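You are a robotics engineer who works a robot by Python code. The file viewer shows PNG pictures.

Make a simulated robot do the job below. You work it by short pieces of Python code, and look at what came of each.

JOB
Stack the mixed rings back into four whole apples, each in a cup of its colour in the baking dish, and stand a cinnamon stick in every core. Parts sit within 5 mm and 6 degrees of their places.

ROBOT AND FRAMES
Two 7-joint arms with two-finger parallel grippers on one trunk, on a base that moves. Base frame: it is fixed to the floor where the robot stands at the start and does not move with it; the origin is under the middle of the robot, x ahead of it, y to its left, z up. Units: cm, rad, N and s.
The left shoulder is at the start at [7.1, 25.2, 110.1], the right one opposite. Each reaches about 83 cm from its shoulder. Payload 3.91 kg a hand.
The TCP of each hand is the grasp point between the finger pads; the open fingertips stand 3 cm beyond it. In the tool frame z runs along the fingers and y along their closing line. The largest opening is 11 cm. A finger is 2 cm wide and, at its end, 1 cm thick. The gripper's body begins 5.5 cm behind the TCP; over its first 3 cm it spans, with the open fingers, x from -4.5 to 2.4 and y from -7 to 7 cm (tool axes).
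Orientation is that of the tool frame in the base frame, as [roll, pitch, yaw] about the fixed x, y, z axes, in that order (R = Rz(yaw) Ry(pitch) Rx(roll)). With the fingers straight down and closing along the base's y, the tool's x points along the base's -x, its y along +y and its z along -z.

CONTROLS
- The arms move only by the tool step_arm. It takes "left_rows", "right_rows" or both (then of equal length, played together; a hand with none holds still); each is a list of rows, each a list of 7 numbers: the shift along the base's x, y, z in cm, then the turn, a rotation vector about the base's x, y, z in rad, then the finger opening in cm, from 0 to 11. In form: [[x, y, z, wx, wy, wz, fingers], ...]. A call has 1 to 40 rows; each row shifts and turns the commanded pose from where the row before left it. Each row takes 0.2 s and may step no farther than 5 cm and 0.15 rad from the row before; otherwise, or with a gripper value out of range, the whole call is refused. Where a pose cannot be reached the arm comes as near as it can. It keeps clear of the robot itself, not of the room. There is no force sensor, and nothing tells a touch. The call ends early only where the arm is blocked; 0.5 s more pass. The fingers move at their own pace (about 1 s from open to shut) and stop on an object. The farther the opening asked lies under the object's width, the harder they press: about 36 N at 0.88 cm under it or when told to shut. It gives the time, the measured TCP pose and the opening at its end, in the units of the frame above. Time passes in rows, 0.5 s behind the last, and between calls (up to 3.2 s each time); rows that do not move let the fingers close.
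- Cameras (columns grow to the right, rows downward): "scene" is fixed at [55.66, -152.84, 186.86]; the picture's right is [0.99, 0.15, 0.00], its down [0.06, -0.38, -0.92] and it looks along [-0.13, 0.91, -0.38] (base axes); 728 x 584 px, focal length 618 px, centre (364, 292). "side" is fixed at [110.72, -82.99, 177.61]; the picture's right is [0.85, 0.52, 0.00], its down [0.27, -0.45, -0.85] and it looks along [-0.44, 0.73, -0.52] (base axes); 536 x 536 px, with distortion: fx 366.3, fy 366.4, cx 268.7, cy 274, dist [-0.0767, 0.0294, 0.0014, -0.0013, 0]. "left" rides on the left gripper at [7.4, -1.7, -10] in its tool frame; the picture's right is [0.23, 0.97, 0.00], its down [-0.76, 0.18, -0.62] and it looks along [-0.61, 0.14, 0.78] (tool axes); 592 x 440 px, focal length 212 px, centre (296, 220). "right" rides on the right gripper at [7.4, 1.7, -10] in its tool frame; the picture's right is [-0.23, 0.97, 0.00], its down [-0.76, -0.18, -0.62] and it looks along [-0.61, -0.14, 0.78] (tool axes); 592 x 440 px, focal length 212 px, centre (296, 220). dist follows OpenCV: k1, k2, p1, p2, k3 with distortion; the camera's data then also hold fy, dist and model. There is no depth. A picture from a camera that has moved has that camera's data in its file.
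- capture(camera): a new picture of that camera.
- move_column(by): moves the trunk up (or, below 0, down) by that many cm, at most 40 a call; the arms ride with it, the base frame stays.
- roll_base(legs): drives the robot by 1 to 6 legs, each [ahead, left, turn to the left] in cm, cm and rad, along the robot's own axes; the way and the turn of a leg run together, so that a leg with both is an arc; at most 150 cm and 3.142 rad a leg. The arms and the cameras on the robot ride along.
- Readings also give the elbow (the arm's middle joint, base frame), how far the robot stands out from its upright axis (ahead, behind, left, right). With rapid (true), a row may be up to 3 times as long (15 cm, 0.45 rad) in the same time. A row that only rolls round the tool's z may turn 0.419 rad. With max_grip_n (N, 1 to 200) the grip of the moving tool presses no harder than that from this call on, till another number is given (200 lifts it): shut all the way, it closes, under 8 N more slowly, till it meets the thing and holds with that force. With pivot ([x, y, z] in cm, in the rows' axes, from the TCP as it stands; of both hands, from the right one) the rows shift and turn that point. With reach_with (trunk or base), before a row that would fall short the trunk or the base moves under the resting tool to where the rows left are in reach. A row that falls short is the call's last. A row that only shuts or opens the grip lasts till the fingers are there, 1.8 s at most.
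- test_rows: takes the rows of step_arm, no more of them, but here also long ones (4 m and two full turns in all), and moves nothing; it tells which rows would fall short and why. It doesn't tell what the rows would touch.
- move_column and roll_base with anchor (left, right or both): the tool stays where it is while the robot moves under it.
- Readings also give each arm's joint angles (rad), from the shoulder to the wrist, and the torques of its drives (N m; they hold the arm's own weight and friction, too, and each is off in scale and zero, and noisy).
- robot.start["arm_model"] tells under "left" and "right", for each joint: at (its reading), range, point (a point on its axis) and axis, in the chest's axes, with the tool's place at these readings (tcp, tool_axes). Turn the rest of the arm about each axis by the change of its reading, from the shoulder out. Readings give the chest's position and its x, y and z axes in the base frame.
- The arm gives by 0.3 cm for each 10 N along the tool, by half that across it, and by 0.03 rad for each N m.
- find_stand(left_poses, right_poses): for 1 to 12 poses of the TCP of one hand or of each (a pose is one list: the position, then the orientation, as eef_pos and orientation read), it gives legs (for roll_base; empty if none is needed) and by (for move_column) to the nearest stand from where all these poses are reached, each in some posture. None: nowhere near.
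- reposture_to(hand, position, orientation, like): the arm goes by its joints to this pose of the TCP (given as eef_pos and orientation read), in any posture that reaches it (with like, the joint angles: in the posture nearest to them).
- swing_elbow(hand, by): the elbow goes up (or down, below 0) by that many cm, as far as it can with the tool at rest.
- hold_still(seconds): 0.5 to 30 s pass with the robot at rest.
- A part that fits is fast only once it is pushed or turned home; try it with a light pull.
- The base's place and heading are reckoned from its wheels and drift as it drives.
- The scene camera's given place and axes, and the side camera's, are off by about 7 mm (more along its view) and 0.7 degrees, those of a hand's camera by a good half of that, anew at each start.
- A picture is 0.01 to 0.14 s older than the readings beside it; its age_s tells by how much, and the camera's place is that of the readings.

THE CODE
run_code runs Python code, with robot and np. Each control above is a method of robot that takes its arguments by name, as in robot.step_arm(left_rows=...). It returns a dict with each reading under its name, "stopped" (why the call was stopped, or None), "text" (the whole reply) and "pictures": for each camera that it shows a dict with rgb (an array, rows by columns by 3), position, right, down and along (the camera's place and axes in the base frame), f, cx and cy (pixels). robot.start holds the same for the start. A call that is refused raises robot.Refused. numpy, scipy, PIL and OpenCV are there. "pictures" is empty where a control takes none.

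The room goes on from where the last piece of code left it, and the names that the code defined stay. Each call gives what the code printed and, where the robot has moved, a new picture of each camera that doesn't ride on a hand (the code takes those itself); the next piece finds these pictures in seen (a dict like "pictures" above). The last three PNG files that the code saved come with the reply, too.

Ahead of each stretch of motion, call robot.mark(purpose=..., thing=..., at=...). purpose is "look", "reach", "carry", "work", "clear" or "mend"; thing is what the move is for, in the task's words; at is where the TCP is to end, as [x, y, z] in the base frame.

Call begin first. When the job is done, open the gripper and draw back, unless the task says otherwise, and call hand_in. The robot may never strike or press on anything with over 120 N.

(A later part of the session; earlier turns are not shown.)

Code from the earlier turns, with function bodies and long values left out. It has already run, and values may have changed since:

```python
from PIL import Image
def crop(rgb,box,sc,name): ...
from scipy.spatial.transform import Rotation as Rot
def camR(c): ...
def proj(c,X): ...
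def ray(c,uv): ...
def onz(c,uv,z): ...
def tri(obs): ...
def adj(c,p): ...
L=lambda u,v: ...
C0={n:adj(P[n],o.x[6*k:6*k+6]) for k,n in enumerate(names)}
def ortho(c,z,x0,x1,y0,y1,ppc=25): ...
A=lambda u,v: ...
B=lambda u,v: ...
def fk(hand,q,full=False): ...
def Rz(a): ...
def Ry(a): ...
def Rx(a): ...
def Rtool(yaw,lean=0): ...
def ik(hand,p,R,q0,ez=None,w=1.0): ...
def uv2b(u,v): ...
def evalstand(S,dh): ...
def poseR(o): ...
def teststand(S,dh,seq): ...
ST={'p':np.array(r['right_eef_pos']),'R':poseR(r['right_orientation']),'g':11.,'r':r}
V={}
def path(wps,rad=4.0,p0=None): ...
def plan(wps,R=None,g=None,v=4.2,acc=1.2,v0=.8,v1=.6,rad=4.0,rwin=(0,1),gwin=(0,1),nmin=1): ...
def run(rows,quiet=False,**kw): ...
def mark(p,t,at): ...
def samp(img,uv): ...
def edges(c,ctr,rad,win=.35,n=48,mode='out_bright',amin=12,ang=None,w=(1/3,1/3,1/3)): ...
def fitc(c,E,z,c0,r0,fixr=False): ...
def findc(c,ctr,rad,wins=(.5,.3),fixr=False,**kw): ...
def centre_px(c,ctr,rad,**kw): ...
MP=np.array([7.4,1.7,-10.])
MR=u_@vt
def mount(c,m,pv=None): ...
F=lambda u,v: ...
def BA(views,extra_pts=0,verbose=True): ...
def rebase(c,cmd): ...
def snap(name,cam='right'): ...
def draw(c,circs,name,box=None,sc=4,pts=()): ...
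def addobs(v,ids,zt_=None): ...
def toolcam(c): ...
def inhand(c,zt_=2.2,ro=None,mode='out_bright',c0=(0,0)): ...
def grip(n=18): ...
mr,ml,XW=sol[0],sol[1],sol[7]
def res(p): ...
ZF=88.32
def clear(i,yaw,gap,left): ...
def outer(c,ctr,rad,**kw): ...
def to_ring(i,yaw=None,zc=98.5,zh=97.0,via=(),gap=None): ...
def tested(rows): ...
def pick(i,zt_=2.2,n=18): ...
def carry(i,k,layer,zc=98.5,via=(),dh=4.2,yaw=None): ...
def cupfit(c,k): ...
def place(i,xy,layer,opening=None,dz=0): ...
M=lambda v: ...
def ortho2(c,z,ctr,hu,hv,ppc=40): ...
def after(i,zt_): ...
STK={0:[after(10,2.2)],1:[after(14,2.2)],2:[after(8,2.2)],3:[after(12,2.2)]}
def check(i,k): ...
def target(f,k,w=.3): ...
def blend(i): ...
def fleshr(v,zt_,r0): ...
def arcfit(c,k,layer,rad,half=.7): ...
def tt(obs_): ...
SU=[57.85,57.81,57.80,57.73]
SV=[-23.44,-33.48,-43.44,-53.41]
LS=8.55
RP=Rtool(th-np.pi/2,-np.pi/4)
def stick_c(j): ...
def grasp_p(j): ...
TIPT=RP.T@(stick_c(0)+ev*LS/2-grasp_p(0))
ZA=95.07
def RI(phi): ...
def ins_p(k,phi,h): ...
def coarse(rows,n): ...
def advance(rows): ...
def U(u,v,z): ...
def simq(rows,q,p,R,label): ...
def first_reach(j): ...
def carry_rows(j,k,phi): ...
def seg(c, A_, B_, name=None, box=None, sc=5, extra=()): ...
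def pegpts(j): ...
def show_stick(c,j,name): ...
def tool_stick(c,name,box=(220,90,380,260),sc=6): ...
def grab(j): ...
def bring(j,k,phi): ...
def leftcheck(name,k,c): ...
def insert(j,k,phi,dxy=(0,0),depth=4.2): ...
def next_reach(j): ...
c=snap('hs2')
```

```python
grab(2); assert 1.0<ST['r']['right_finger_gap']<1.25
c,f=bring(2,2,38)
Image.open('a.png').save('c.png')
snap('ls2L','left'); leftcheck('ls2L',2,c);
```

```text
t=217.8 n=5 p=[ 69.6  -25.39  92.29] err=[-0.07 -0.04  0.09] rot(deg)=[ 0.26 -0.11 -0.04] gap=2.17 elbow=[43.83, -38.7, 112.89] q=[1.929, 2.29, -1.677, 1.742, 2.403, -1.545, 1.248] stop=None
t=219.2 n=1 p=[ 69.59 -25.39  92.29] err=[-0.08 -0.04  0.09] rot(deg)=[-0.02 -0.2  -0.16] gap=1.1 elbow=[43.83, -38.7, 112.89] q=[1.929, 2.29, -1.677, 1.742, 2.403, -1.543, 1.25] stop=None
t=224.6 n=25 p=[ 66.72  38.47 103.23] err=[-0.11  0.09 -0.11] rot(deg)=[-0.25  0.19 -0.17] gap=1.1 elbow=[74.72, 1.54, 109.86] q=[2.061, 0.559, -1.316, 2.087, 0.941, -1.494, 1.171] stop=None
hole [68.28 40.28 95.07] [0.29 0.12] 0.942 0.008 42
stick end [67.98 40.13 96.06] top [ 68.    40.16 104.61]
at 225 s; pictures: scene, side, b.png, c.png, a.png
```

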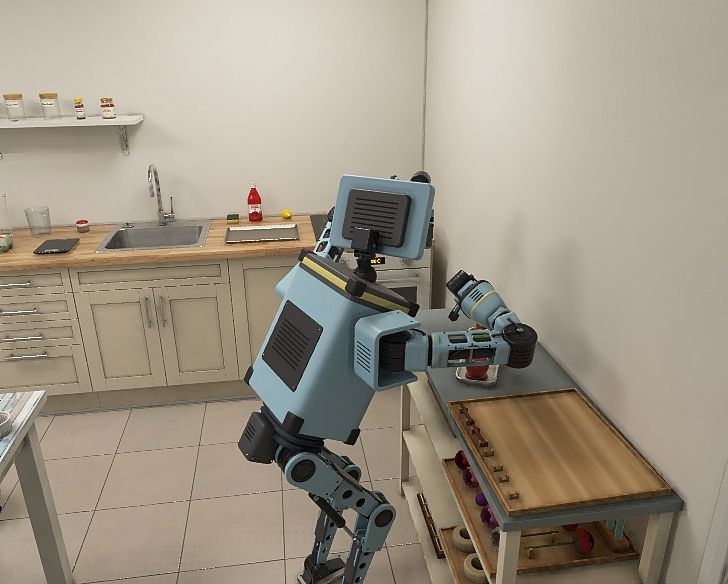

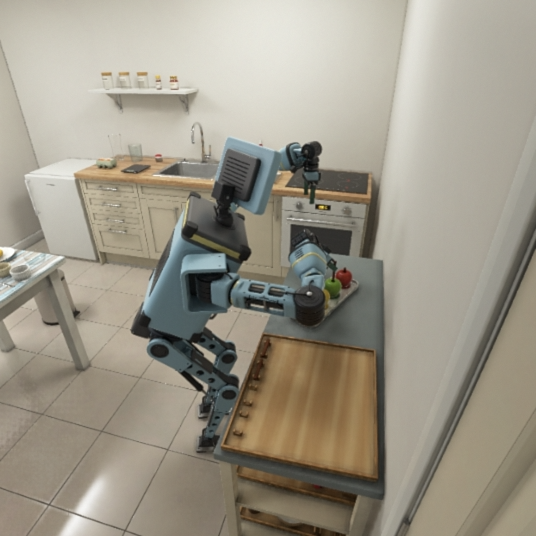

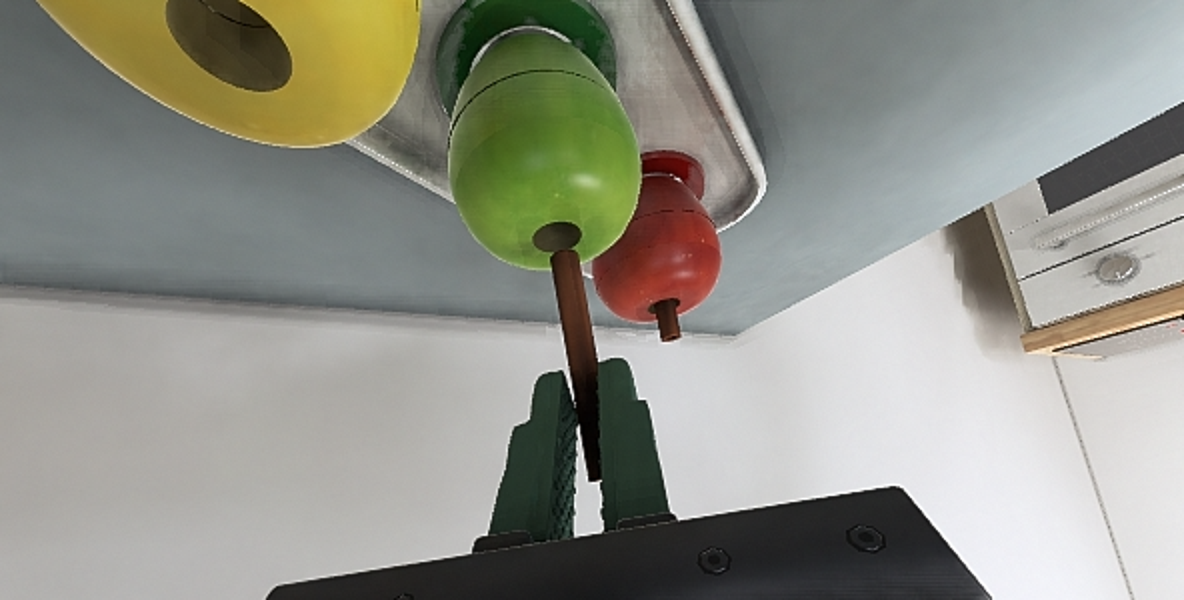

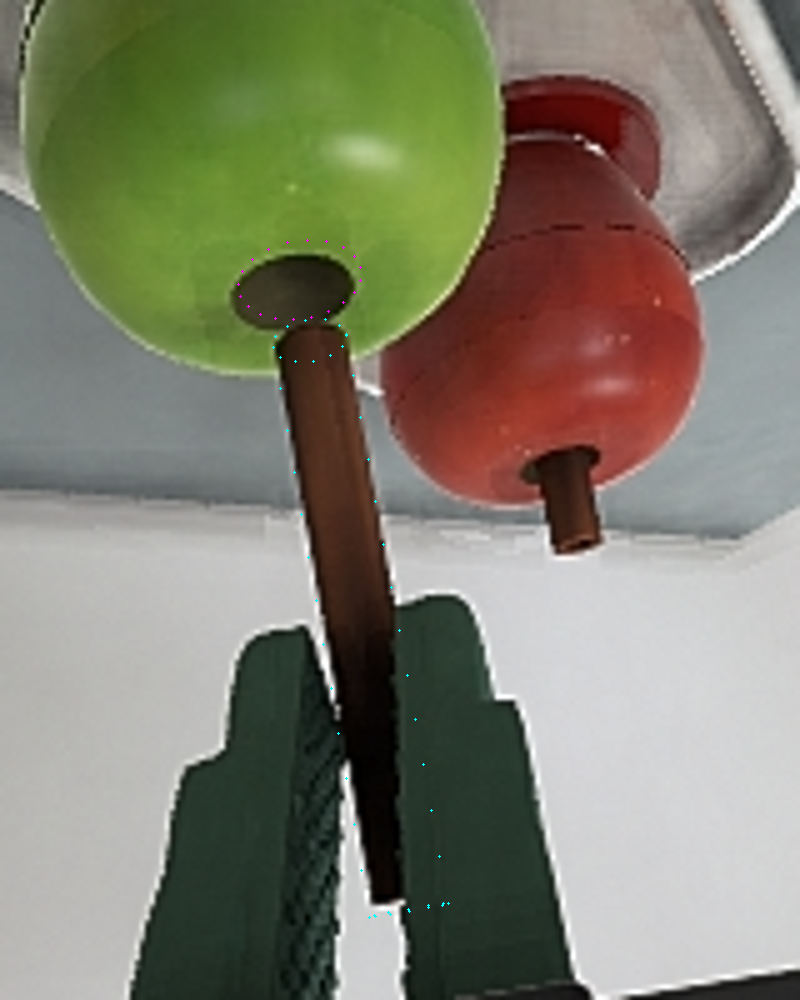

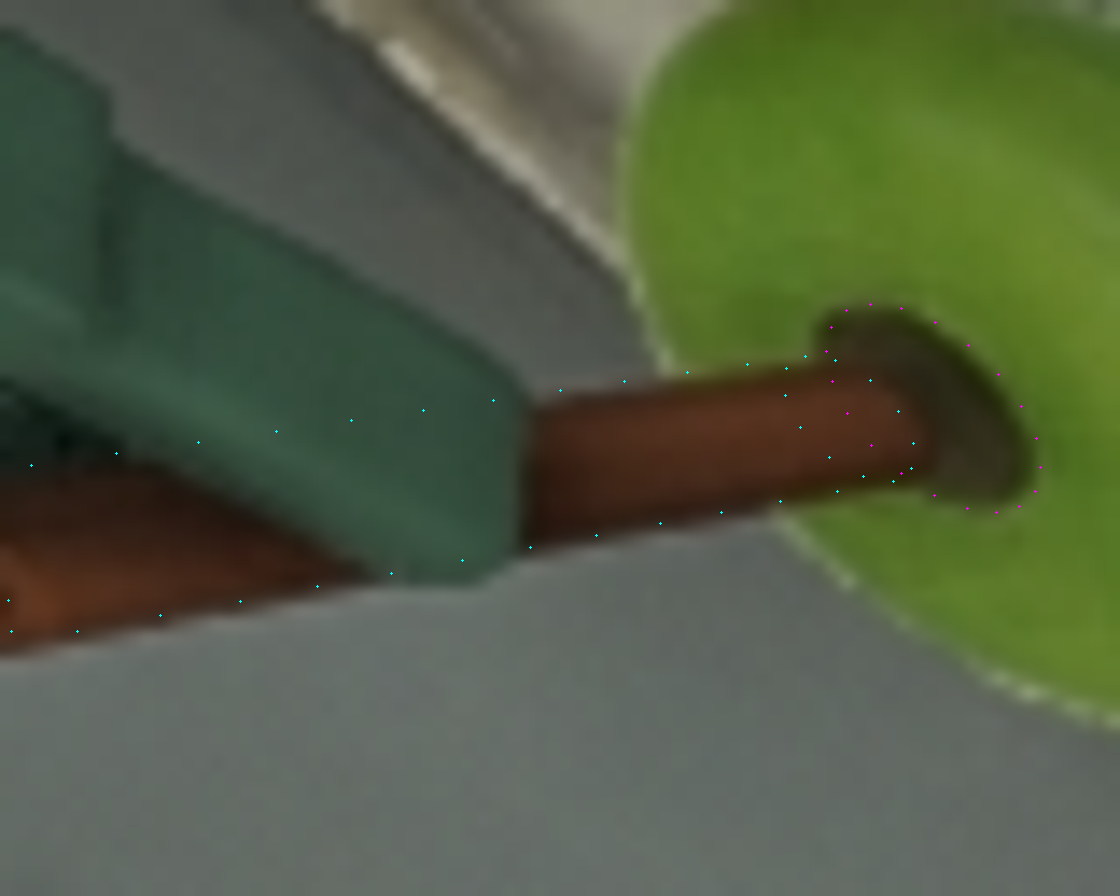

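```python
c=insert(2,2,38,(.125,-.07),depth=4.1)
```

```text
t=226.3 n=7 p=[66.93 38.38 98.26] err=[-0.03  0.07  0.02] rot(deg)=[-0.25  0.19 -0.17] gap=1.1 elbow=[74.74, 1.12, 106.6] q=[1.96, 0.576, -1.37, 2.11, 0.815, -1.443, 1.196] stop=None
t=226.9 n=1 p=[66.93 38.38 98.26] err=[-0.03  0.07  0.02] rot(deg)=[-0.25  0.19 -0.17] gap=3.02 elbow=[74.74, 1.12, 106.6] q=[1.96, 0.576, -1.37, 2.11, 0.815, -1.443, 1.196] stop=None
at 227 s; pictures: scene, side, a.png, b.png
```

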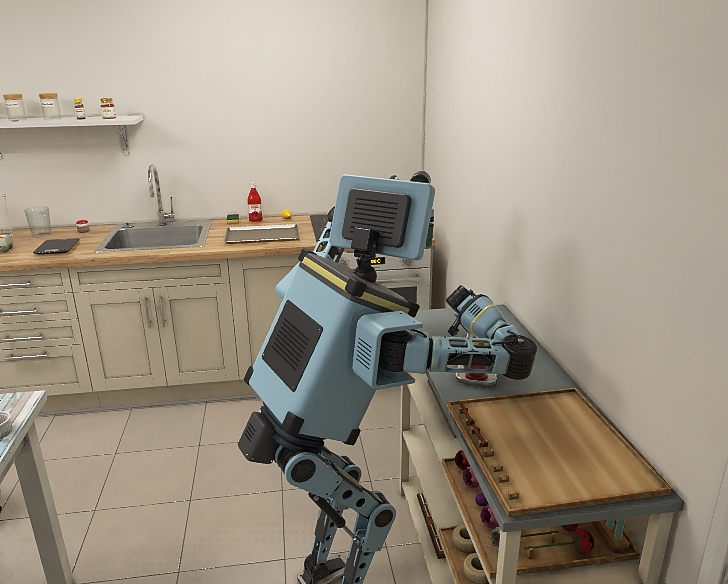

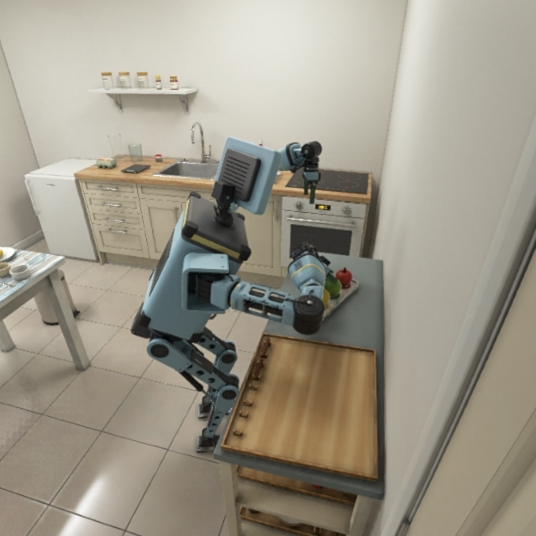

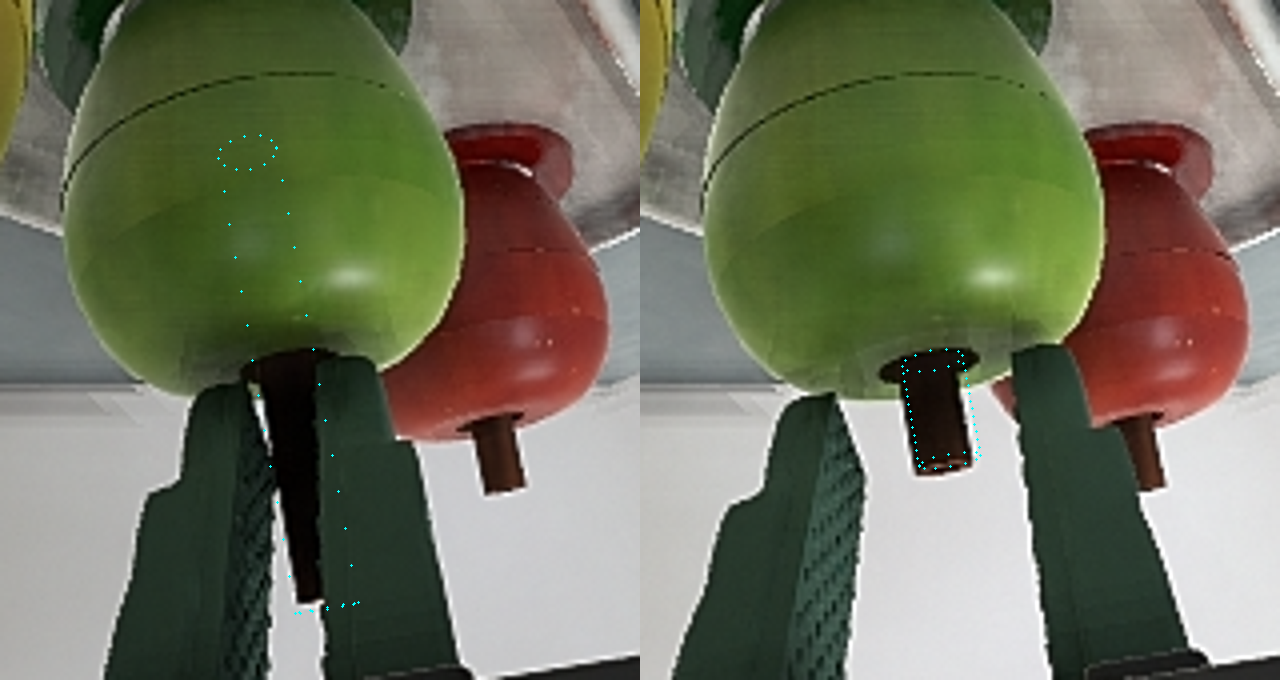

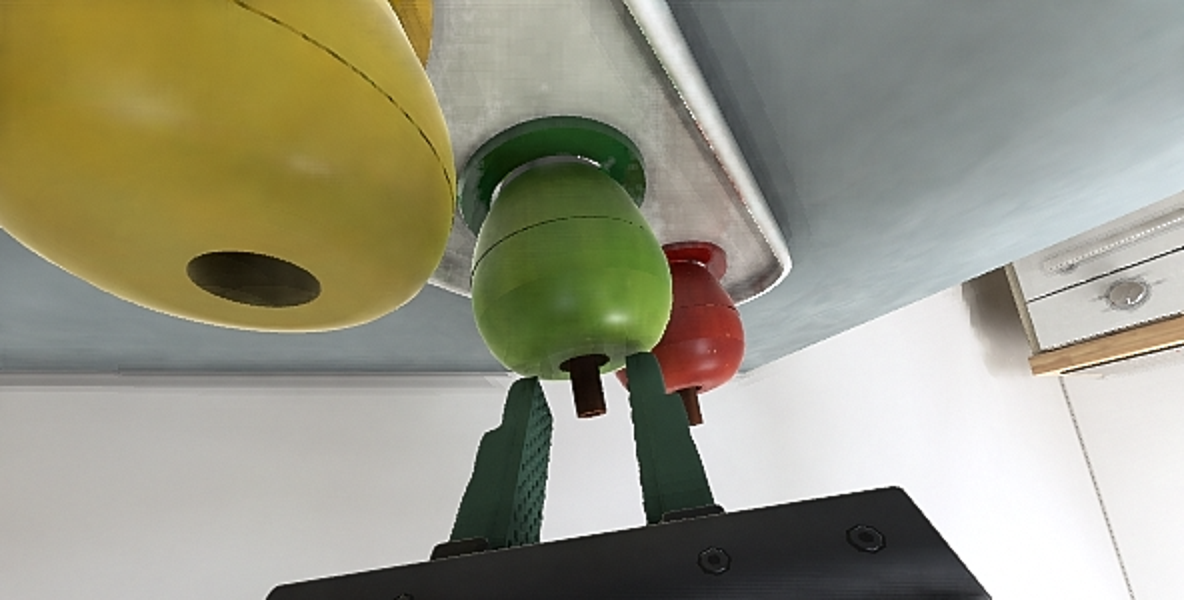

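```python
mark("reach","cinnamon stick",grasp_p(1))
run(tested(next_reach(1))); c=snap('hs1'); show_stick(c,1,'a.png')
```

```text
t=232.7 n=25 p=[ 66.22 -16.11  96.35] err=[-0.25 -0.19  0.15] rot(deg)=[-0.14  0.15 -0.02] gap=2.62 elbow=[42.08, -38.44, 115.38] q=[1.843, 2.363, -1.51, 2.11, 2.464, -1.374, 1.501] stop=None
at 233 s; pictures: scene, side, a.png
```

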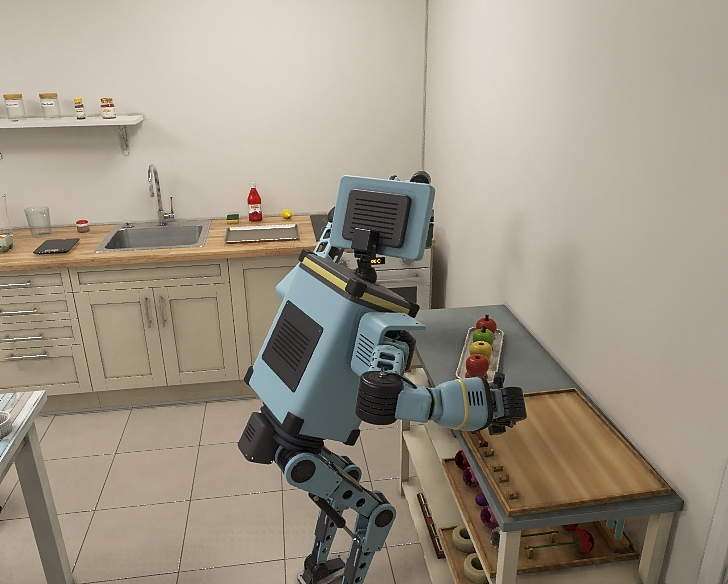

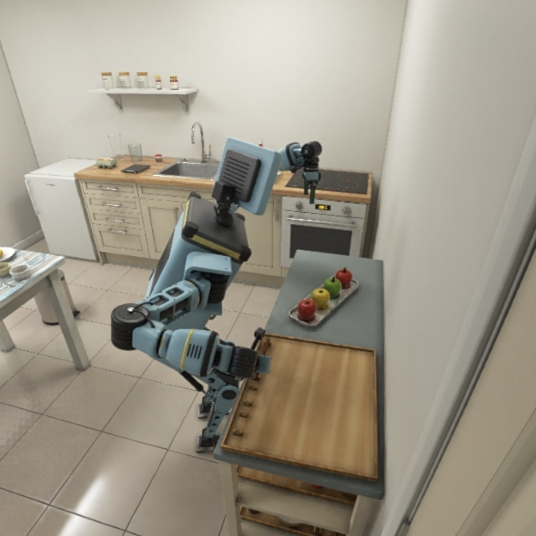

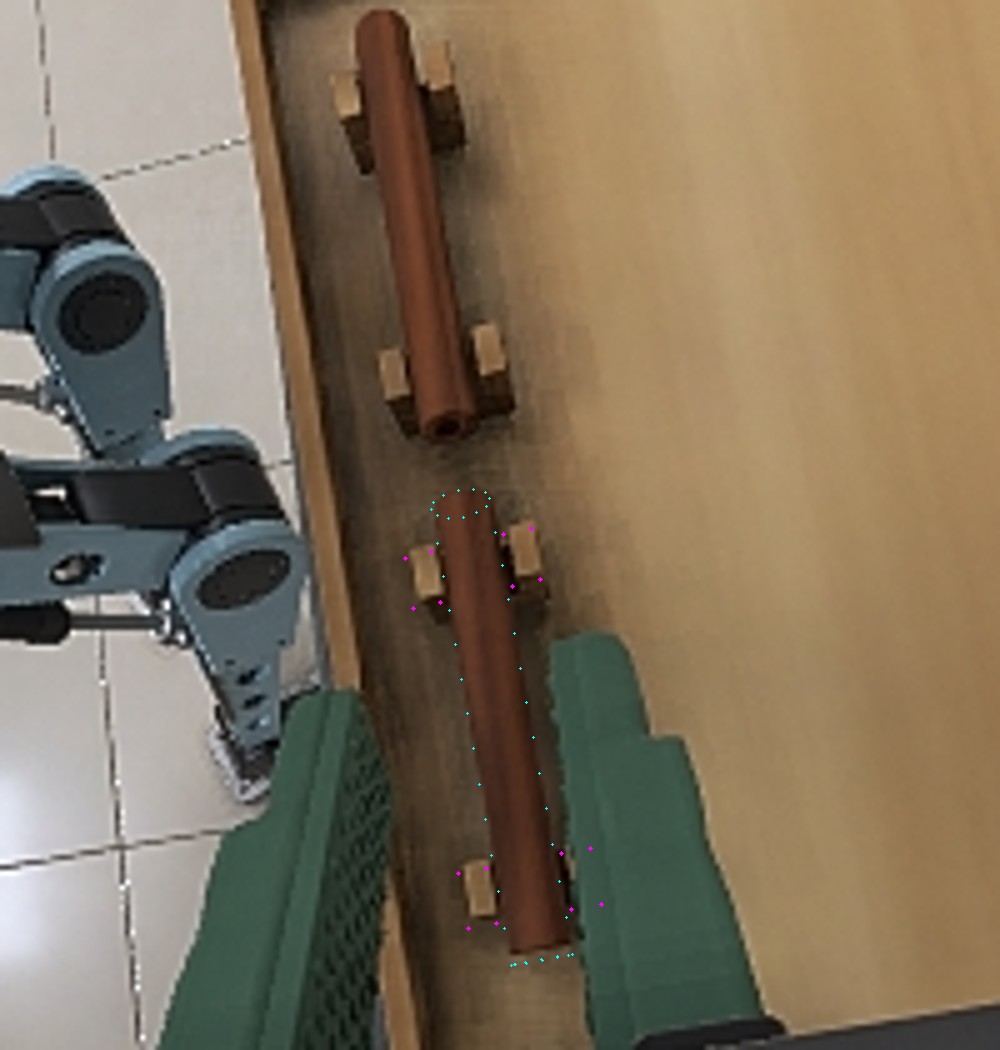

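```python
q=robot.capture(camera='right')['pictures']['right']; Rt=camR(q).T@MR; print(q['position']-Rt@MP-ST['p'],np.degrees(Rot.from_matrix(Rt@ST['R'].T).as_rotvec()))
c=snap('hs1b'); show_stick(c,1,'a.png')
print(ST['r']['text'])
```

```text
[-0.14 -0.14  0.08] [-0.11  0.29  0.07]
time: 232.7
left_eef_pos: [44.01, 63.17, 121.81]
left_orientation: [-3.141, -0.001, -2.463]
left_finger_gap: 11.0
left_joint angles: [2.742, 0.668, -1.637, 1.326, -1.134, 2.011, -2.4]
left_joint torques: [15.19, -5.13, 7.04, -1.04, 0.38, 0.05, 0.21]
left_elbow: [16.69, 61.94, 126.79]
right_eef_pos: [66.22, -16.11, 96.35]
right_orientation: [-3.137, -0.784, 1.895]
right_finger_gap: 2.62
right_joint angles: [1.843, 2.363, -1.51, 2.11, 2.464, -1.374, 1.501]
right_joint torques: [-4.61, 3.3, 6.46, -0.47, 0.93, -0.17, -0.12]
right_elbow: [42.08, -38.44, 115.38]
right joints allow a turn about the tool's z of: [1.92, -4.887]
trunk travel left (down, up): [-36.4, 15.0]
robot x, y, heading: [20.86, 9.73, 0.678]
stands out: [56.8, 30.3, 50.4, 67.5]
chest position: [24.96, 13.29, 110.82]
chest axes: [[0.6756, 0.5429, -0.4988], [-0.6264, 0.7795, 0.0], [0.3888, 0.3124, 0.8667]]
at 233 s; pictures: a.png
```

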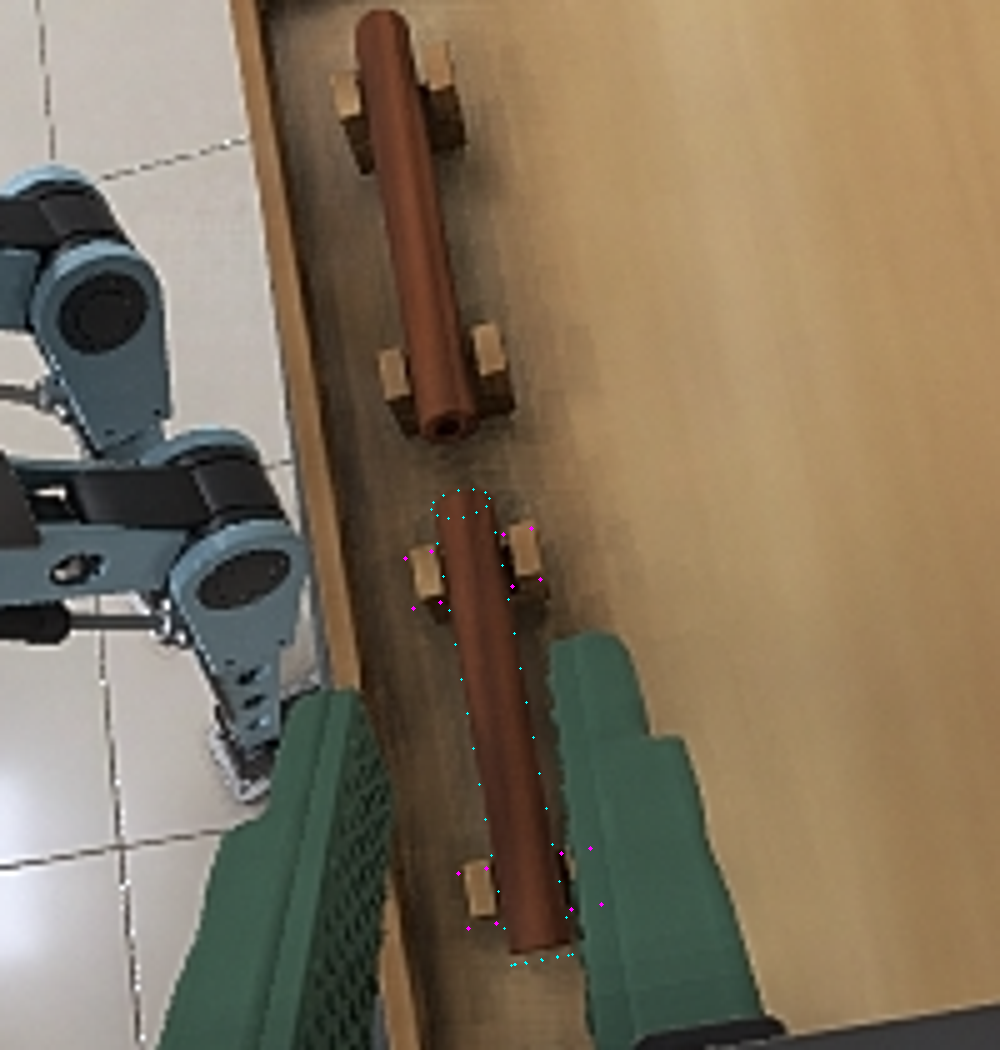

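```python
SU[1]+=.09; SV[1]+=.13
run(tested(plan([grasp_p(1)],g=1.85,gwin=(0,.01),v=1.6,acc=.35,v0=.5,v1=.25))); c=snap('gs1'); tool_stick(c,'a.png',sc=5);
```

```text
t=234.7 n=5 p=[ 66.3  -15.79  92.23] err=[-0.22 -0.02  0.03] rot(deg)=[0.12 0.28 0.08] gap=1.94 elbow=[42.68, -38.41, 114.33] q=[1.868, 2.327, -1.649, 2.1, 2.403, -1.295, 1.447] stop=None
at 235 s; pictures: scene, side, a.png
```

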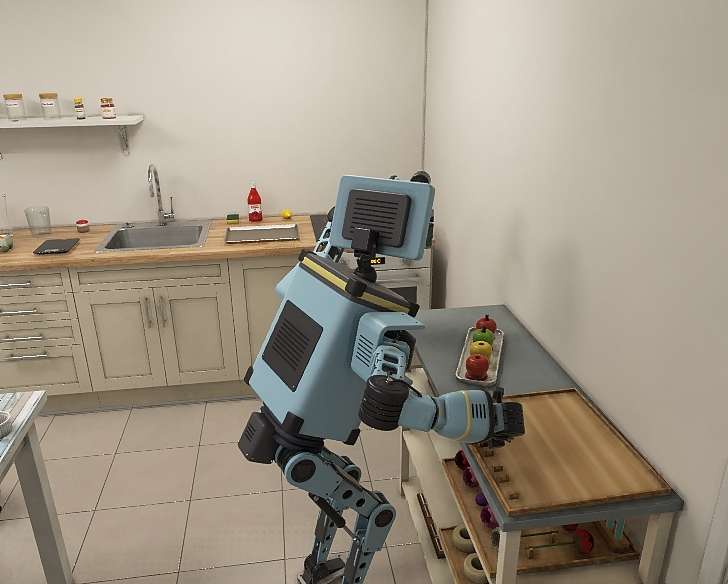

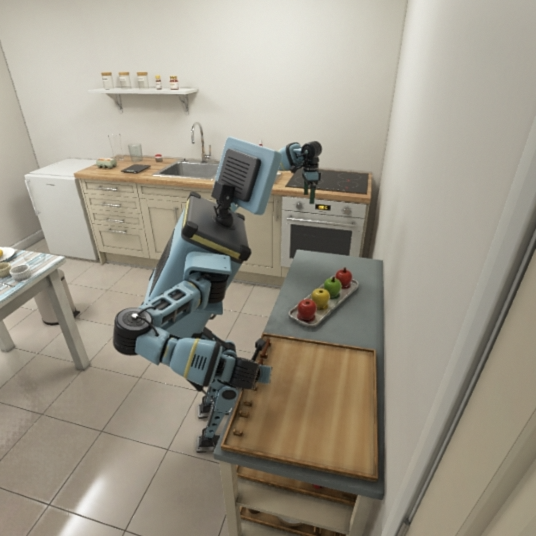

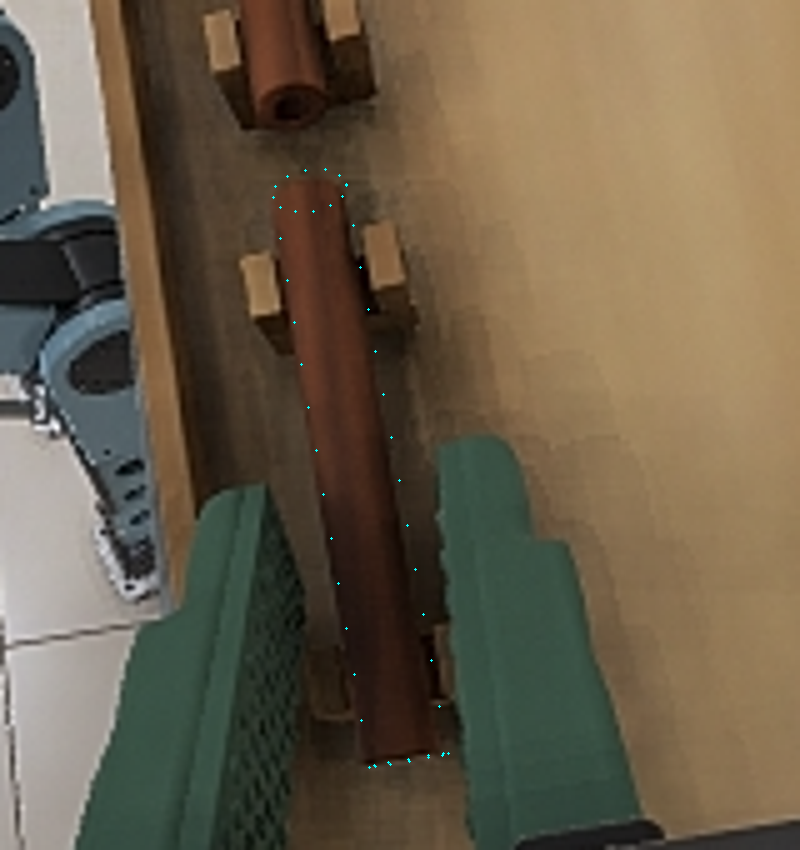

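```python
grip(12); assert 1.0<ST['r']['right_finger_gap']<1.25
c,f=bring(1,1,48)
Image.open('a.png').save('c.png')
snap('ls1L','left'); crop(V['ls1L']['rgb'],(0,0,200,150),5,'b.png')
sp=robot.capture(camera='scene')['pictures']['scene']; cs0=dict(C0['scene']); cs0['rgb']=sp['rgb']
cp=c['position']+[-.6,-.3,0]; uv=proj(cs0,cp)[0]; box=(int(uv[0]-40),int(uv[1]-50),int(uv[0]+70),int(uv[1]+60))
draw(cs0,[],'a.png',box,7,pts=[(cp-[0,0,k_],(0,255,255)) for k_ in range(5)]);
```

```text
t=235.7 n=1 p=[ 66.31 -15.79  92.24] err=[-0.21 -0.02  0.04] rot(deg)=[0.12 0.28 0.08] gap=1.07 elbow=[42.68, -38.41, 114.33] q=[1.868, 2.327, -1.649, 2.1, 2.403, -1.295, 1.447] stop=None
t=241.7 n=28 p=[ 65.9   28.64 103.46] err=[-0.22  0.1   0.12] rot(deg)=[-0.05  0.09  0.07] gap=1.07 elbow=[75.31, -9.79, 108.78] q=[1.998, 0.892, -1.189, 2.386, 1.1, -1.386, 0.993] stop=None
hole [67.11 30.51 95.07] [0.16 0.01] 0.926 0.006 48
stick end [66.94 30.49 96.07] top [ 66.96  30.49 104.62]
at 242 s; pictures: scene, side, c.png, b.png, a.png
```

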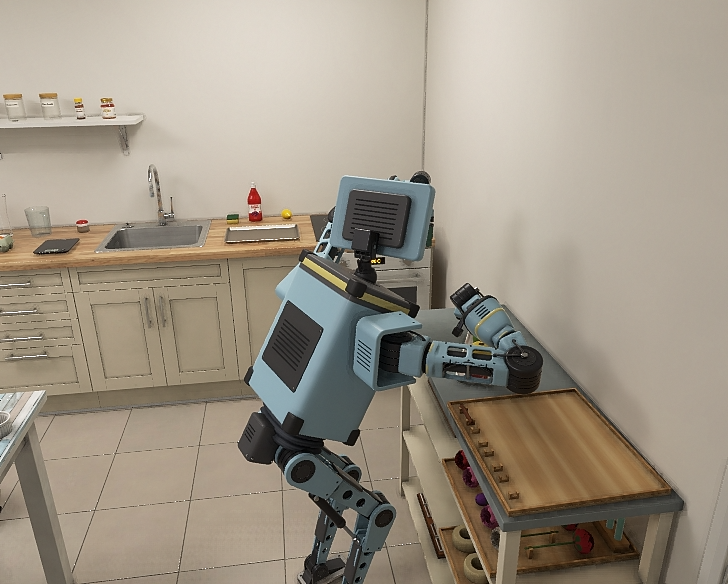

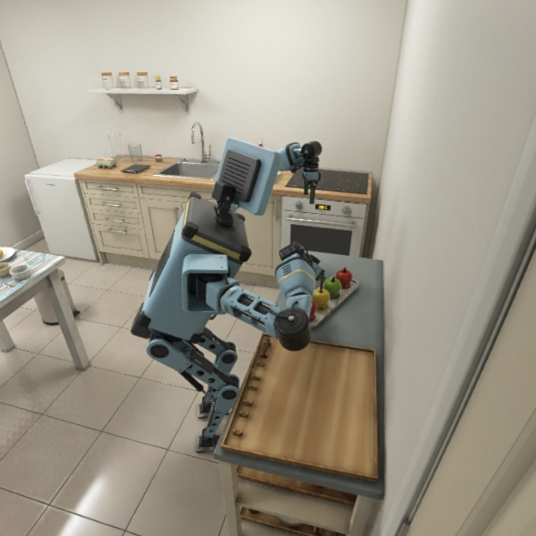

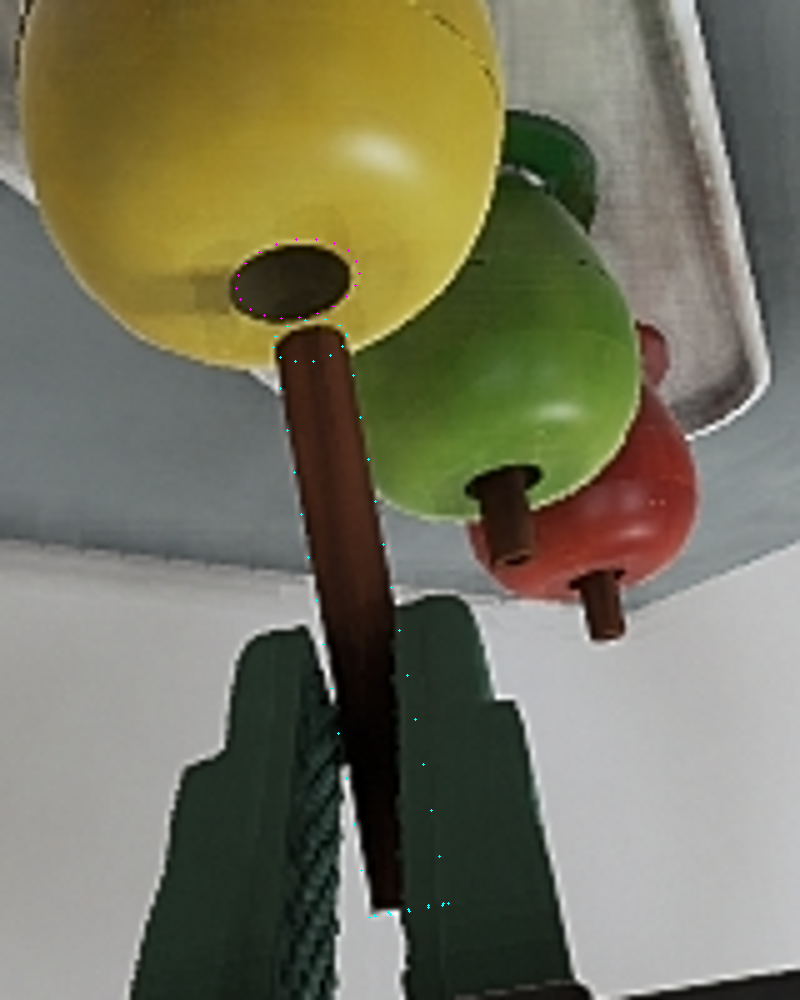

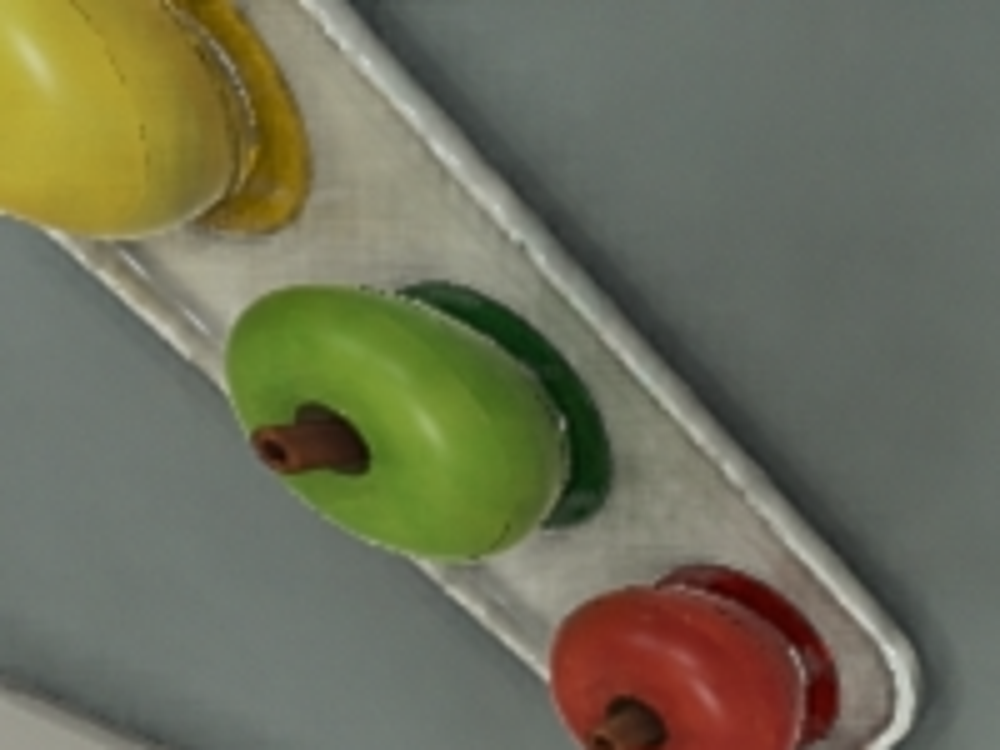

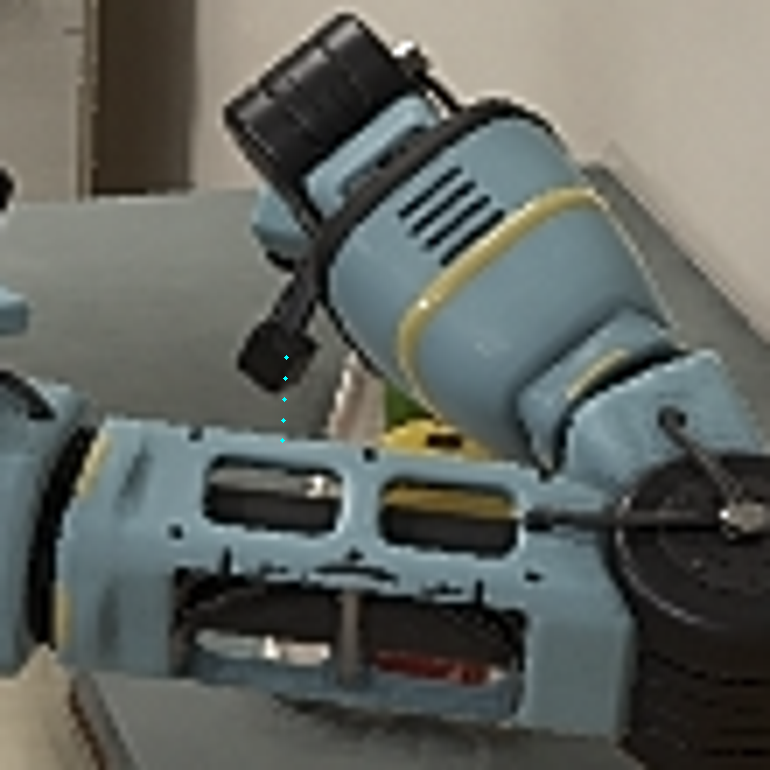

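```python
c=insert(1,1,48,(.13,0.0),depth=4.15)
```

```text
t=243.7 n=8 p=[65.98 28.51 98.17] err=[-0.27 -0.03 -0.02] rot(deg)=[-0.05  0.09  0.07] gap=1.07 elbow=[74.99, -10.77, 105.32] q=[1.871, 0.918, -1.25, 2.414, 0.934, -1.321, 1.005] stop=None
t=244.2 n=1 p=[66.23 28.49 98.29] err=[-0.02 -0.05  0.1 ] rot(deg)=[-0.05  0.09  0.01] gap=2.99 elbow=[75.05, -10.62, 106.01] q=[1.873, 0.916, -1.248, 2.414, 0.937, -1.323, 1.005] stop=None
at 244 s; pictures: scene, side, a.png, b.png
```

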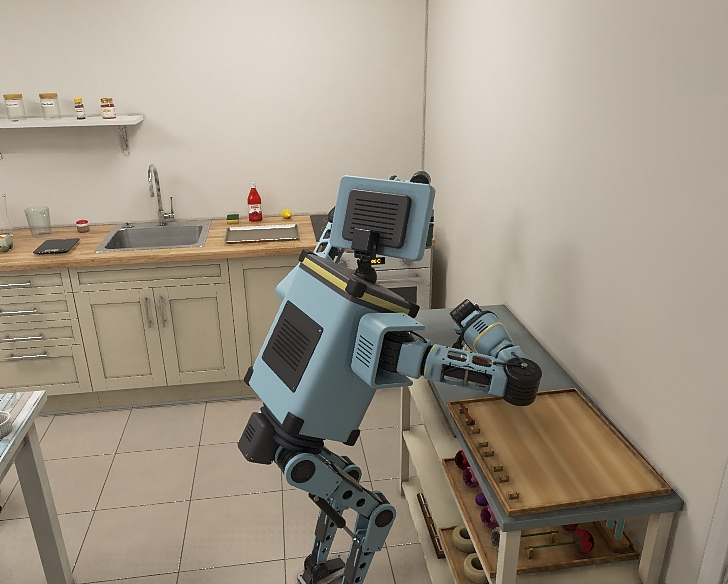

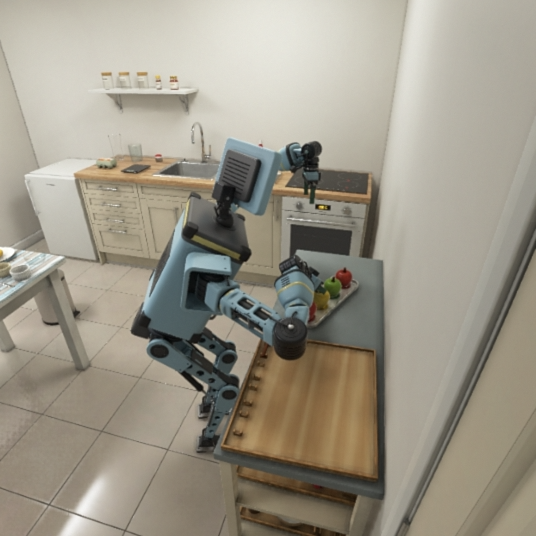

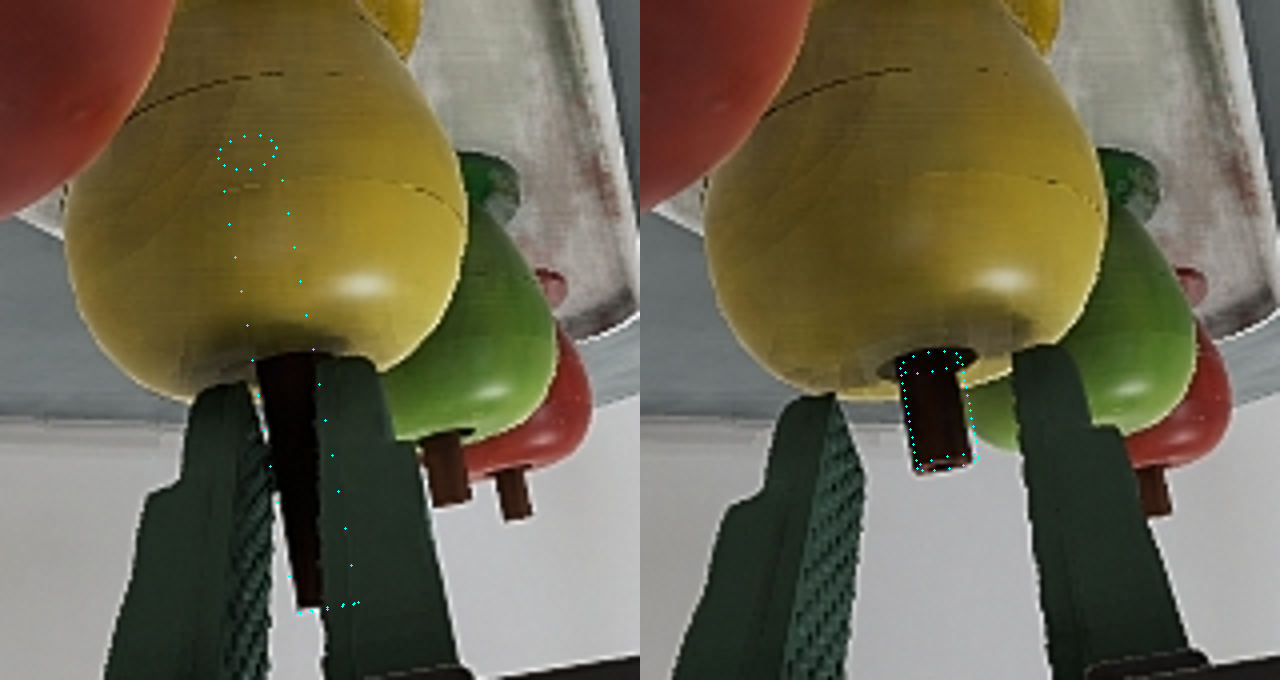

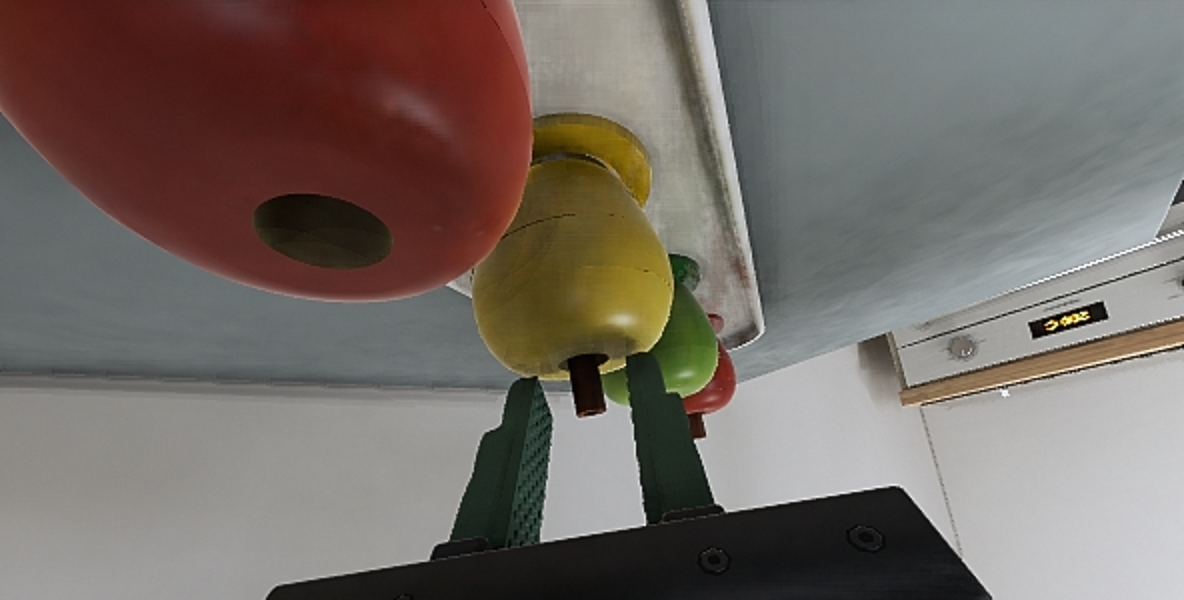

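```python
def reach0():
    p=ST['p']; g=grasp_p(0)
    return plan([p+[0,0,6],U(69,-12,103.5),g+U(1.5,0,7.5),g+[0,0,4]],RP,2.0,rad=[4,10,5],rwin=(.1,.92),gwin=(.25,.26),v0=.9)
def carry_rows(j,k,phi):
    g=ST['p']; h=ins_p(k,phi,1.)
    return plan([g+[0,0,6],U(65,-19,102.5),h+[0,0,2.5],h],RI(phi),rad=[4,10,5],rwin=(.09,.92),v0=.6)
sv=dict(ST); q=np.array(sv['r']['right_joint angles']); allr=[]
for lab,fn,n in (('reach',reach0,14),('down',lambda:plan([grasp_p(0)]),1),('carry',lambda:carry_rows(0,0,78),18),('ins',lambda:plan([ins_p(0,78,-4.2)]),1)):
    rw=fn(); q=simq(rw,q,ST['p'],ST['R'],lab); advance(rw); allr+=coarse(rw,n)
ST.update(sv); t=robot.test_rows(right_rows=allr)['text']; print(t)
assert 'every row' in t
mark("reach","cinnamon stick",grasp_p(0))
run(tested(reach0()),max_grip_n=18); c=snap('hs0'); show_stick(c,0,'a.png')
```

```text
reach 29 err 0.0 end [ 2.04  2.3  -1.55  2.4   2.32 -1.23  1.88] margin [0.84 0.27 1.02 0.08 0.5  0.65 1.04] elb 110.6
down 3 err 0.0 end [ 2.02  2.28 -1.69  2.39  2.25 -1.13  1.8 ] margin [0.93 0.27 0.87 0.11 0.56 0.81 1.15] elb 110.8
carry 34 err 0.0 end [ 2.12  1.38 -1.32  2.42  1.74 -0.96  0.06] margin [0.85 0.27 0.88 0.08 0.53 0.76 1.16] elb 110.7
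ins 4 err 0.0 end [ 2.24  1.4  -1.65  2.45  1.61 -0.81  0.04] margin [0.73 1.16 0.92 0.07 1.14 1.07 2.95] elb 110.6
every row is in reach
t=250.3 n=29 p=[63.19 -6.38 96.26] err=[-0.09  0.02  0.06] rot(deg)=[0.46 0.   0.17] gap=1.96 elbow=[44.04, -38.04, 115.52] q=[1.819, 2.3, -1.468, 2.396, 2.416, -1.114, 1.742] stop=None
at 250 s; pictures: scene, side, a.png
```

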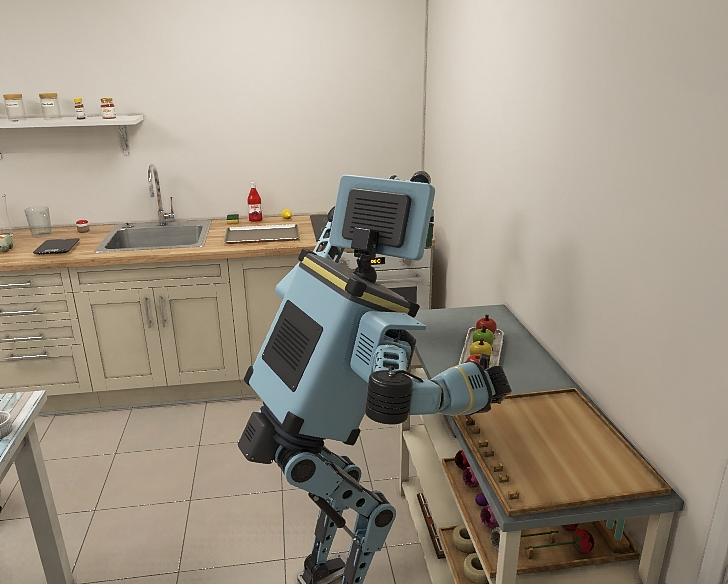

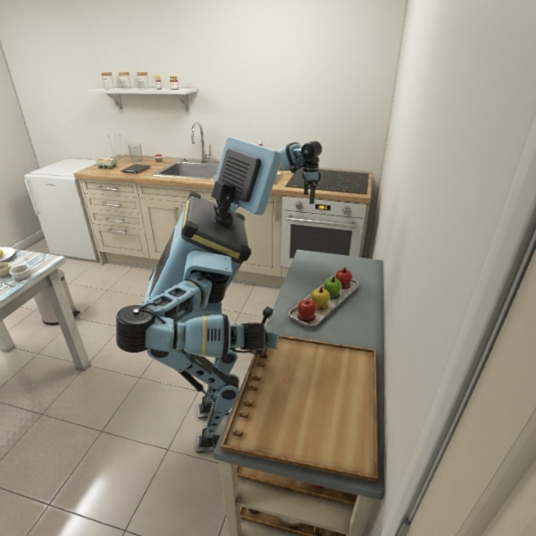

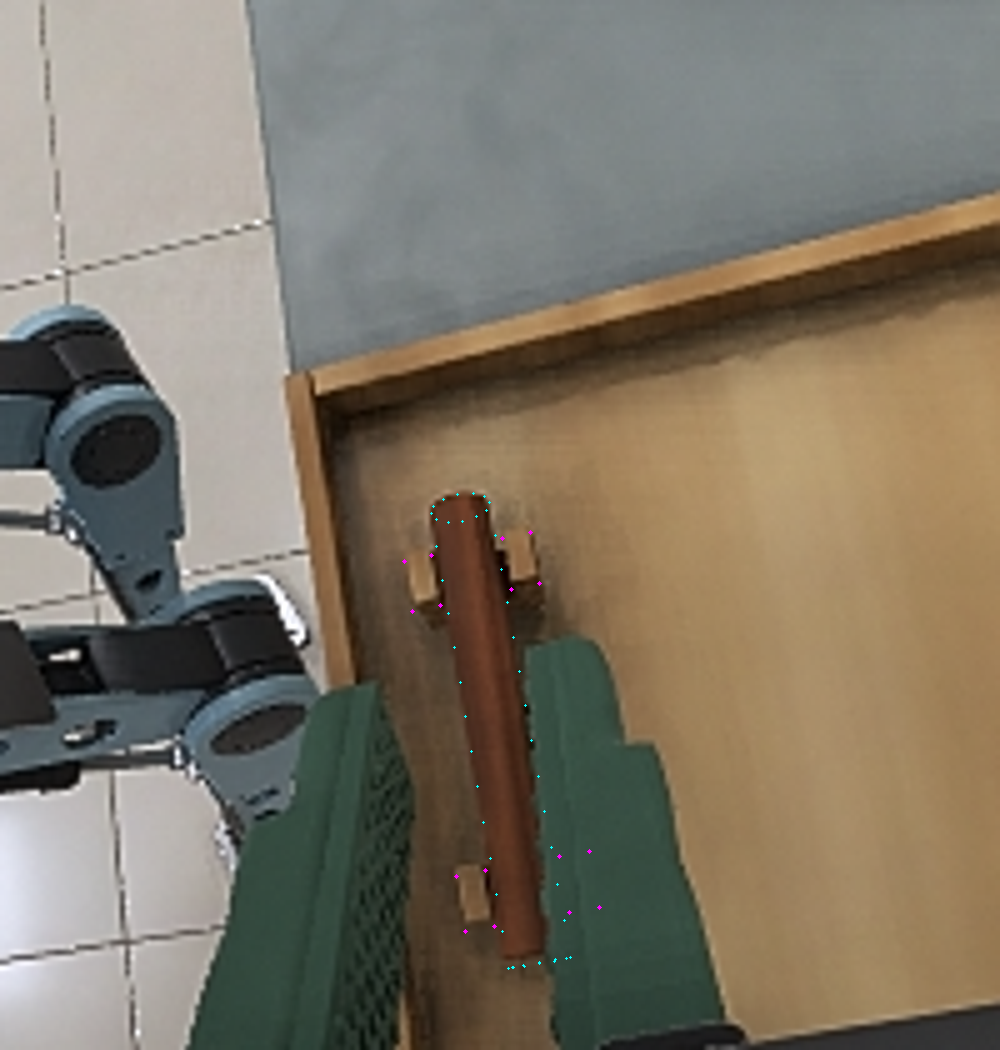

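```python
SV[0]+=.08
grab(0); assert 1.0<ST['r']['right_finger_gap']<1.25
c,f=bring(0,0,78)
```

```text
t=251.6 n=5 p=[63.21 -6.36 92.22] err=[-0.04 -0.03  0.02] rot(deg)=[0.43 0.08 0.25] gap=1.96 elbow=[45.24, -38.36, 115.32] q=[1.791, 2.264, -1.604, 2.388, 2.349, -1.011, 1.669] stop=None
t=252.8 n=1 p=[63.21 -6.37 92.22] err=[-0.04 -0.04  0.02] rot(deg)=[ 0.31  0.08 -0.34] gap=1.07 elbow=[44.97, -38.13, 115.82] q=[1.789, 2.267, -1.604, 2.391, 2.349, -1.004, 1.672] stop=None
t=259.9 n=34 p=[ 65.81  18.98 103.36] err=[-0.08  0.06  0.02] rot(deg)=[-0.19 -0.05  0.01] gap=1.07 elbow=[69.27, -24.55, 110.58] q=[2.039, 1.375, -1.257, 2.417, 1.73, -0.972, 0.054] stop=None
hole [65.71 21.17 95.07] [0.08 0.15] 0.922 0.008 47
stick end [65.64 21.   96.06] top [ 65.64  21.03 104.61]
at 260 s; pictures: scene, side, a.png, b.png
```

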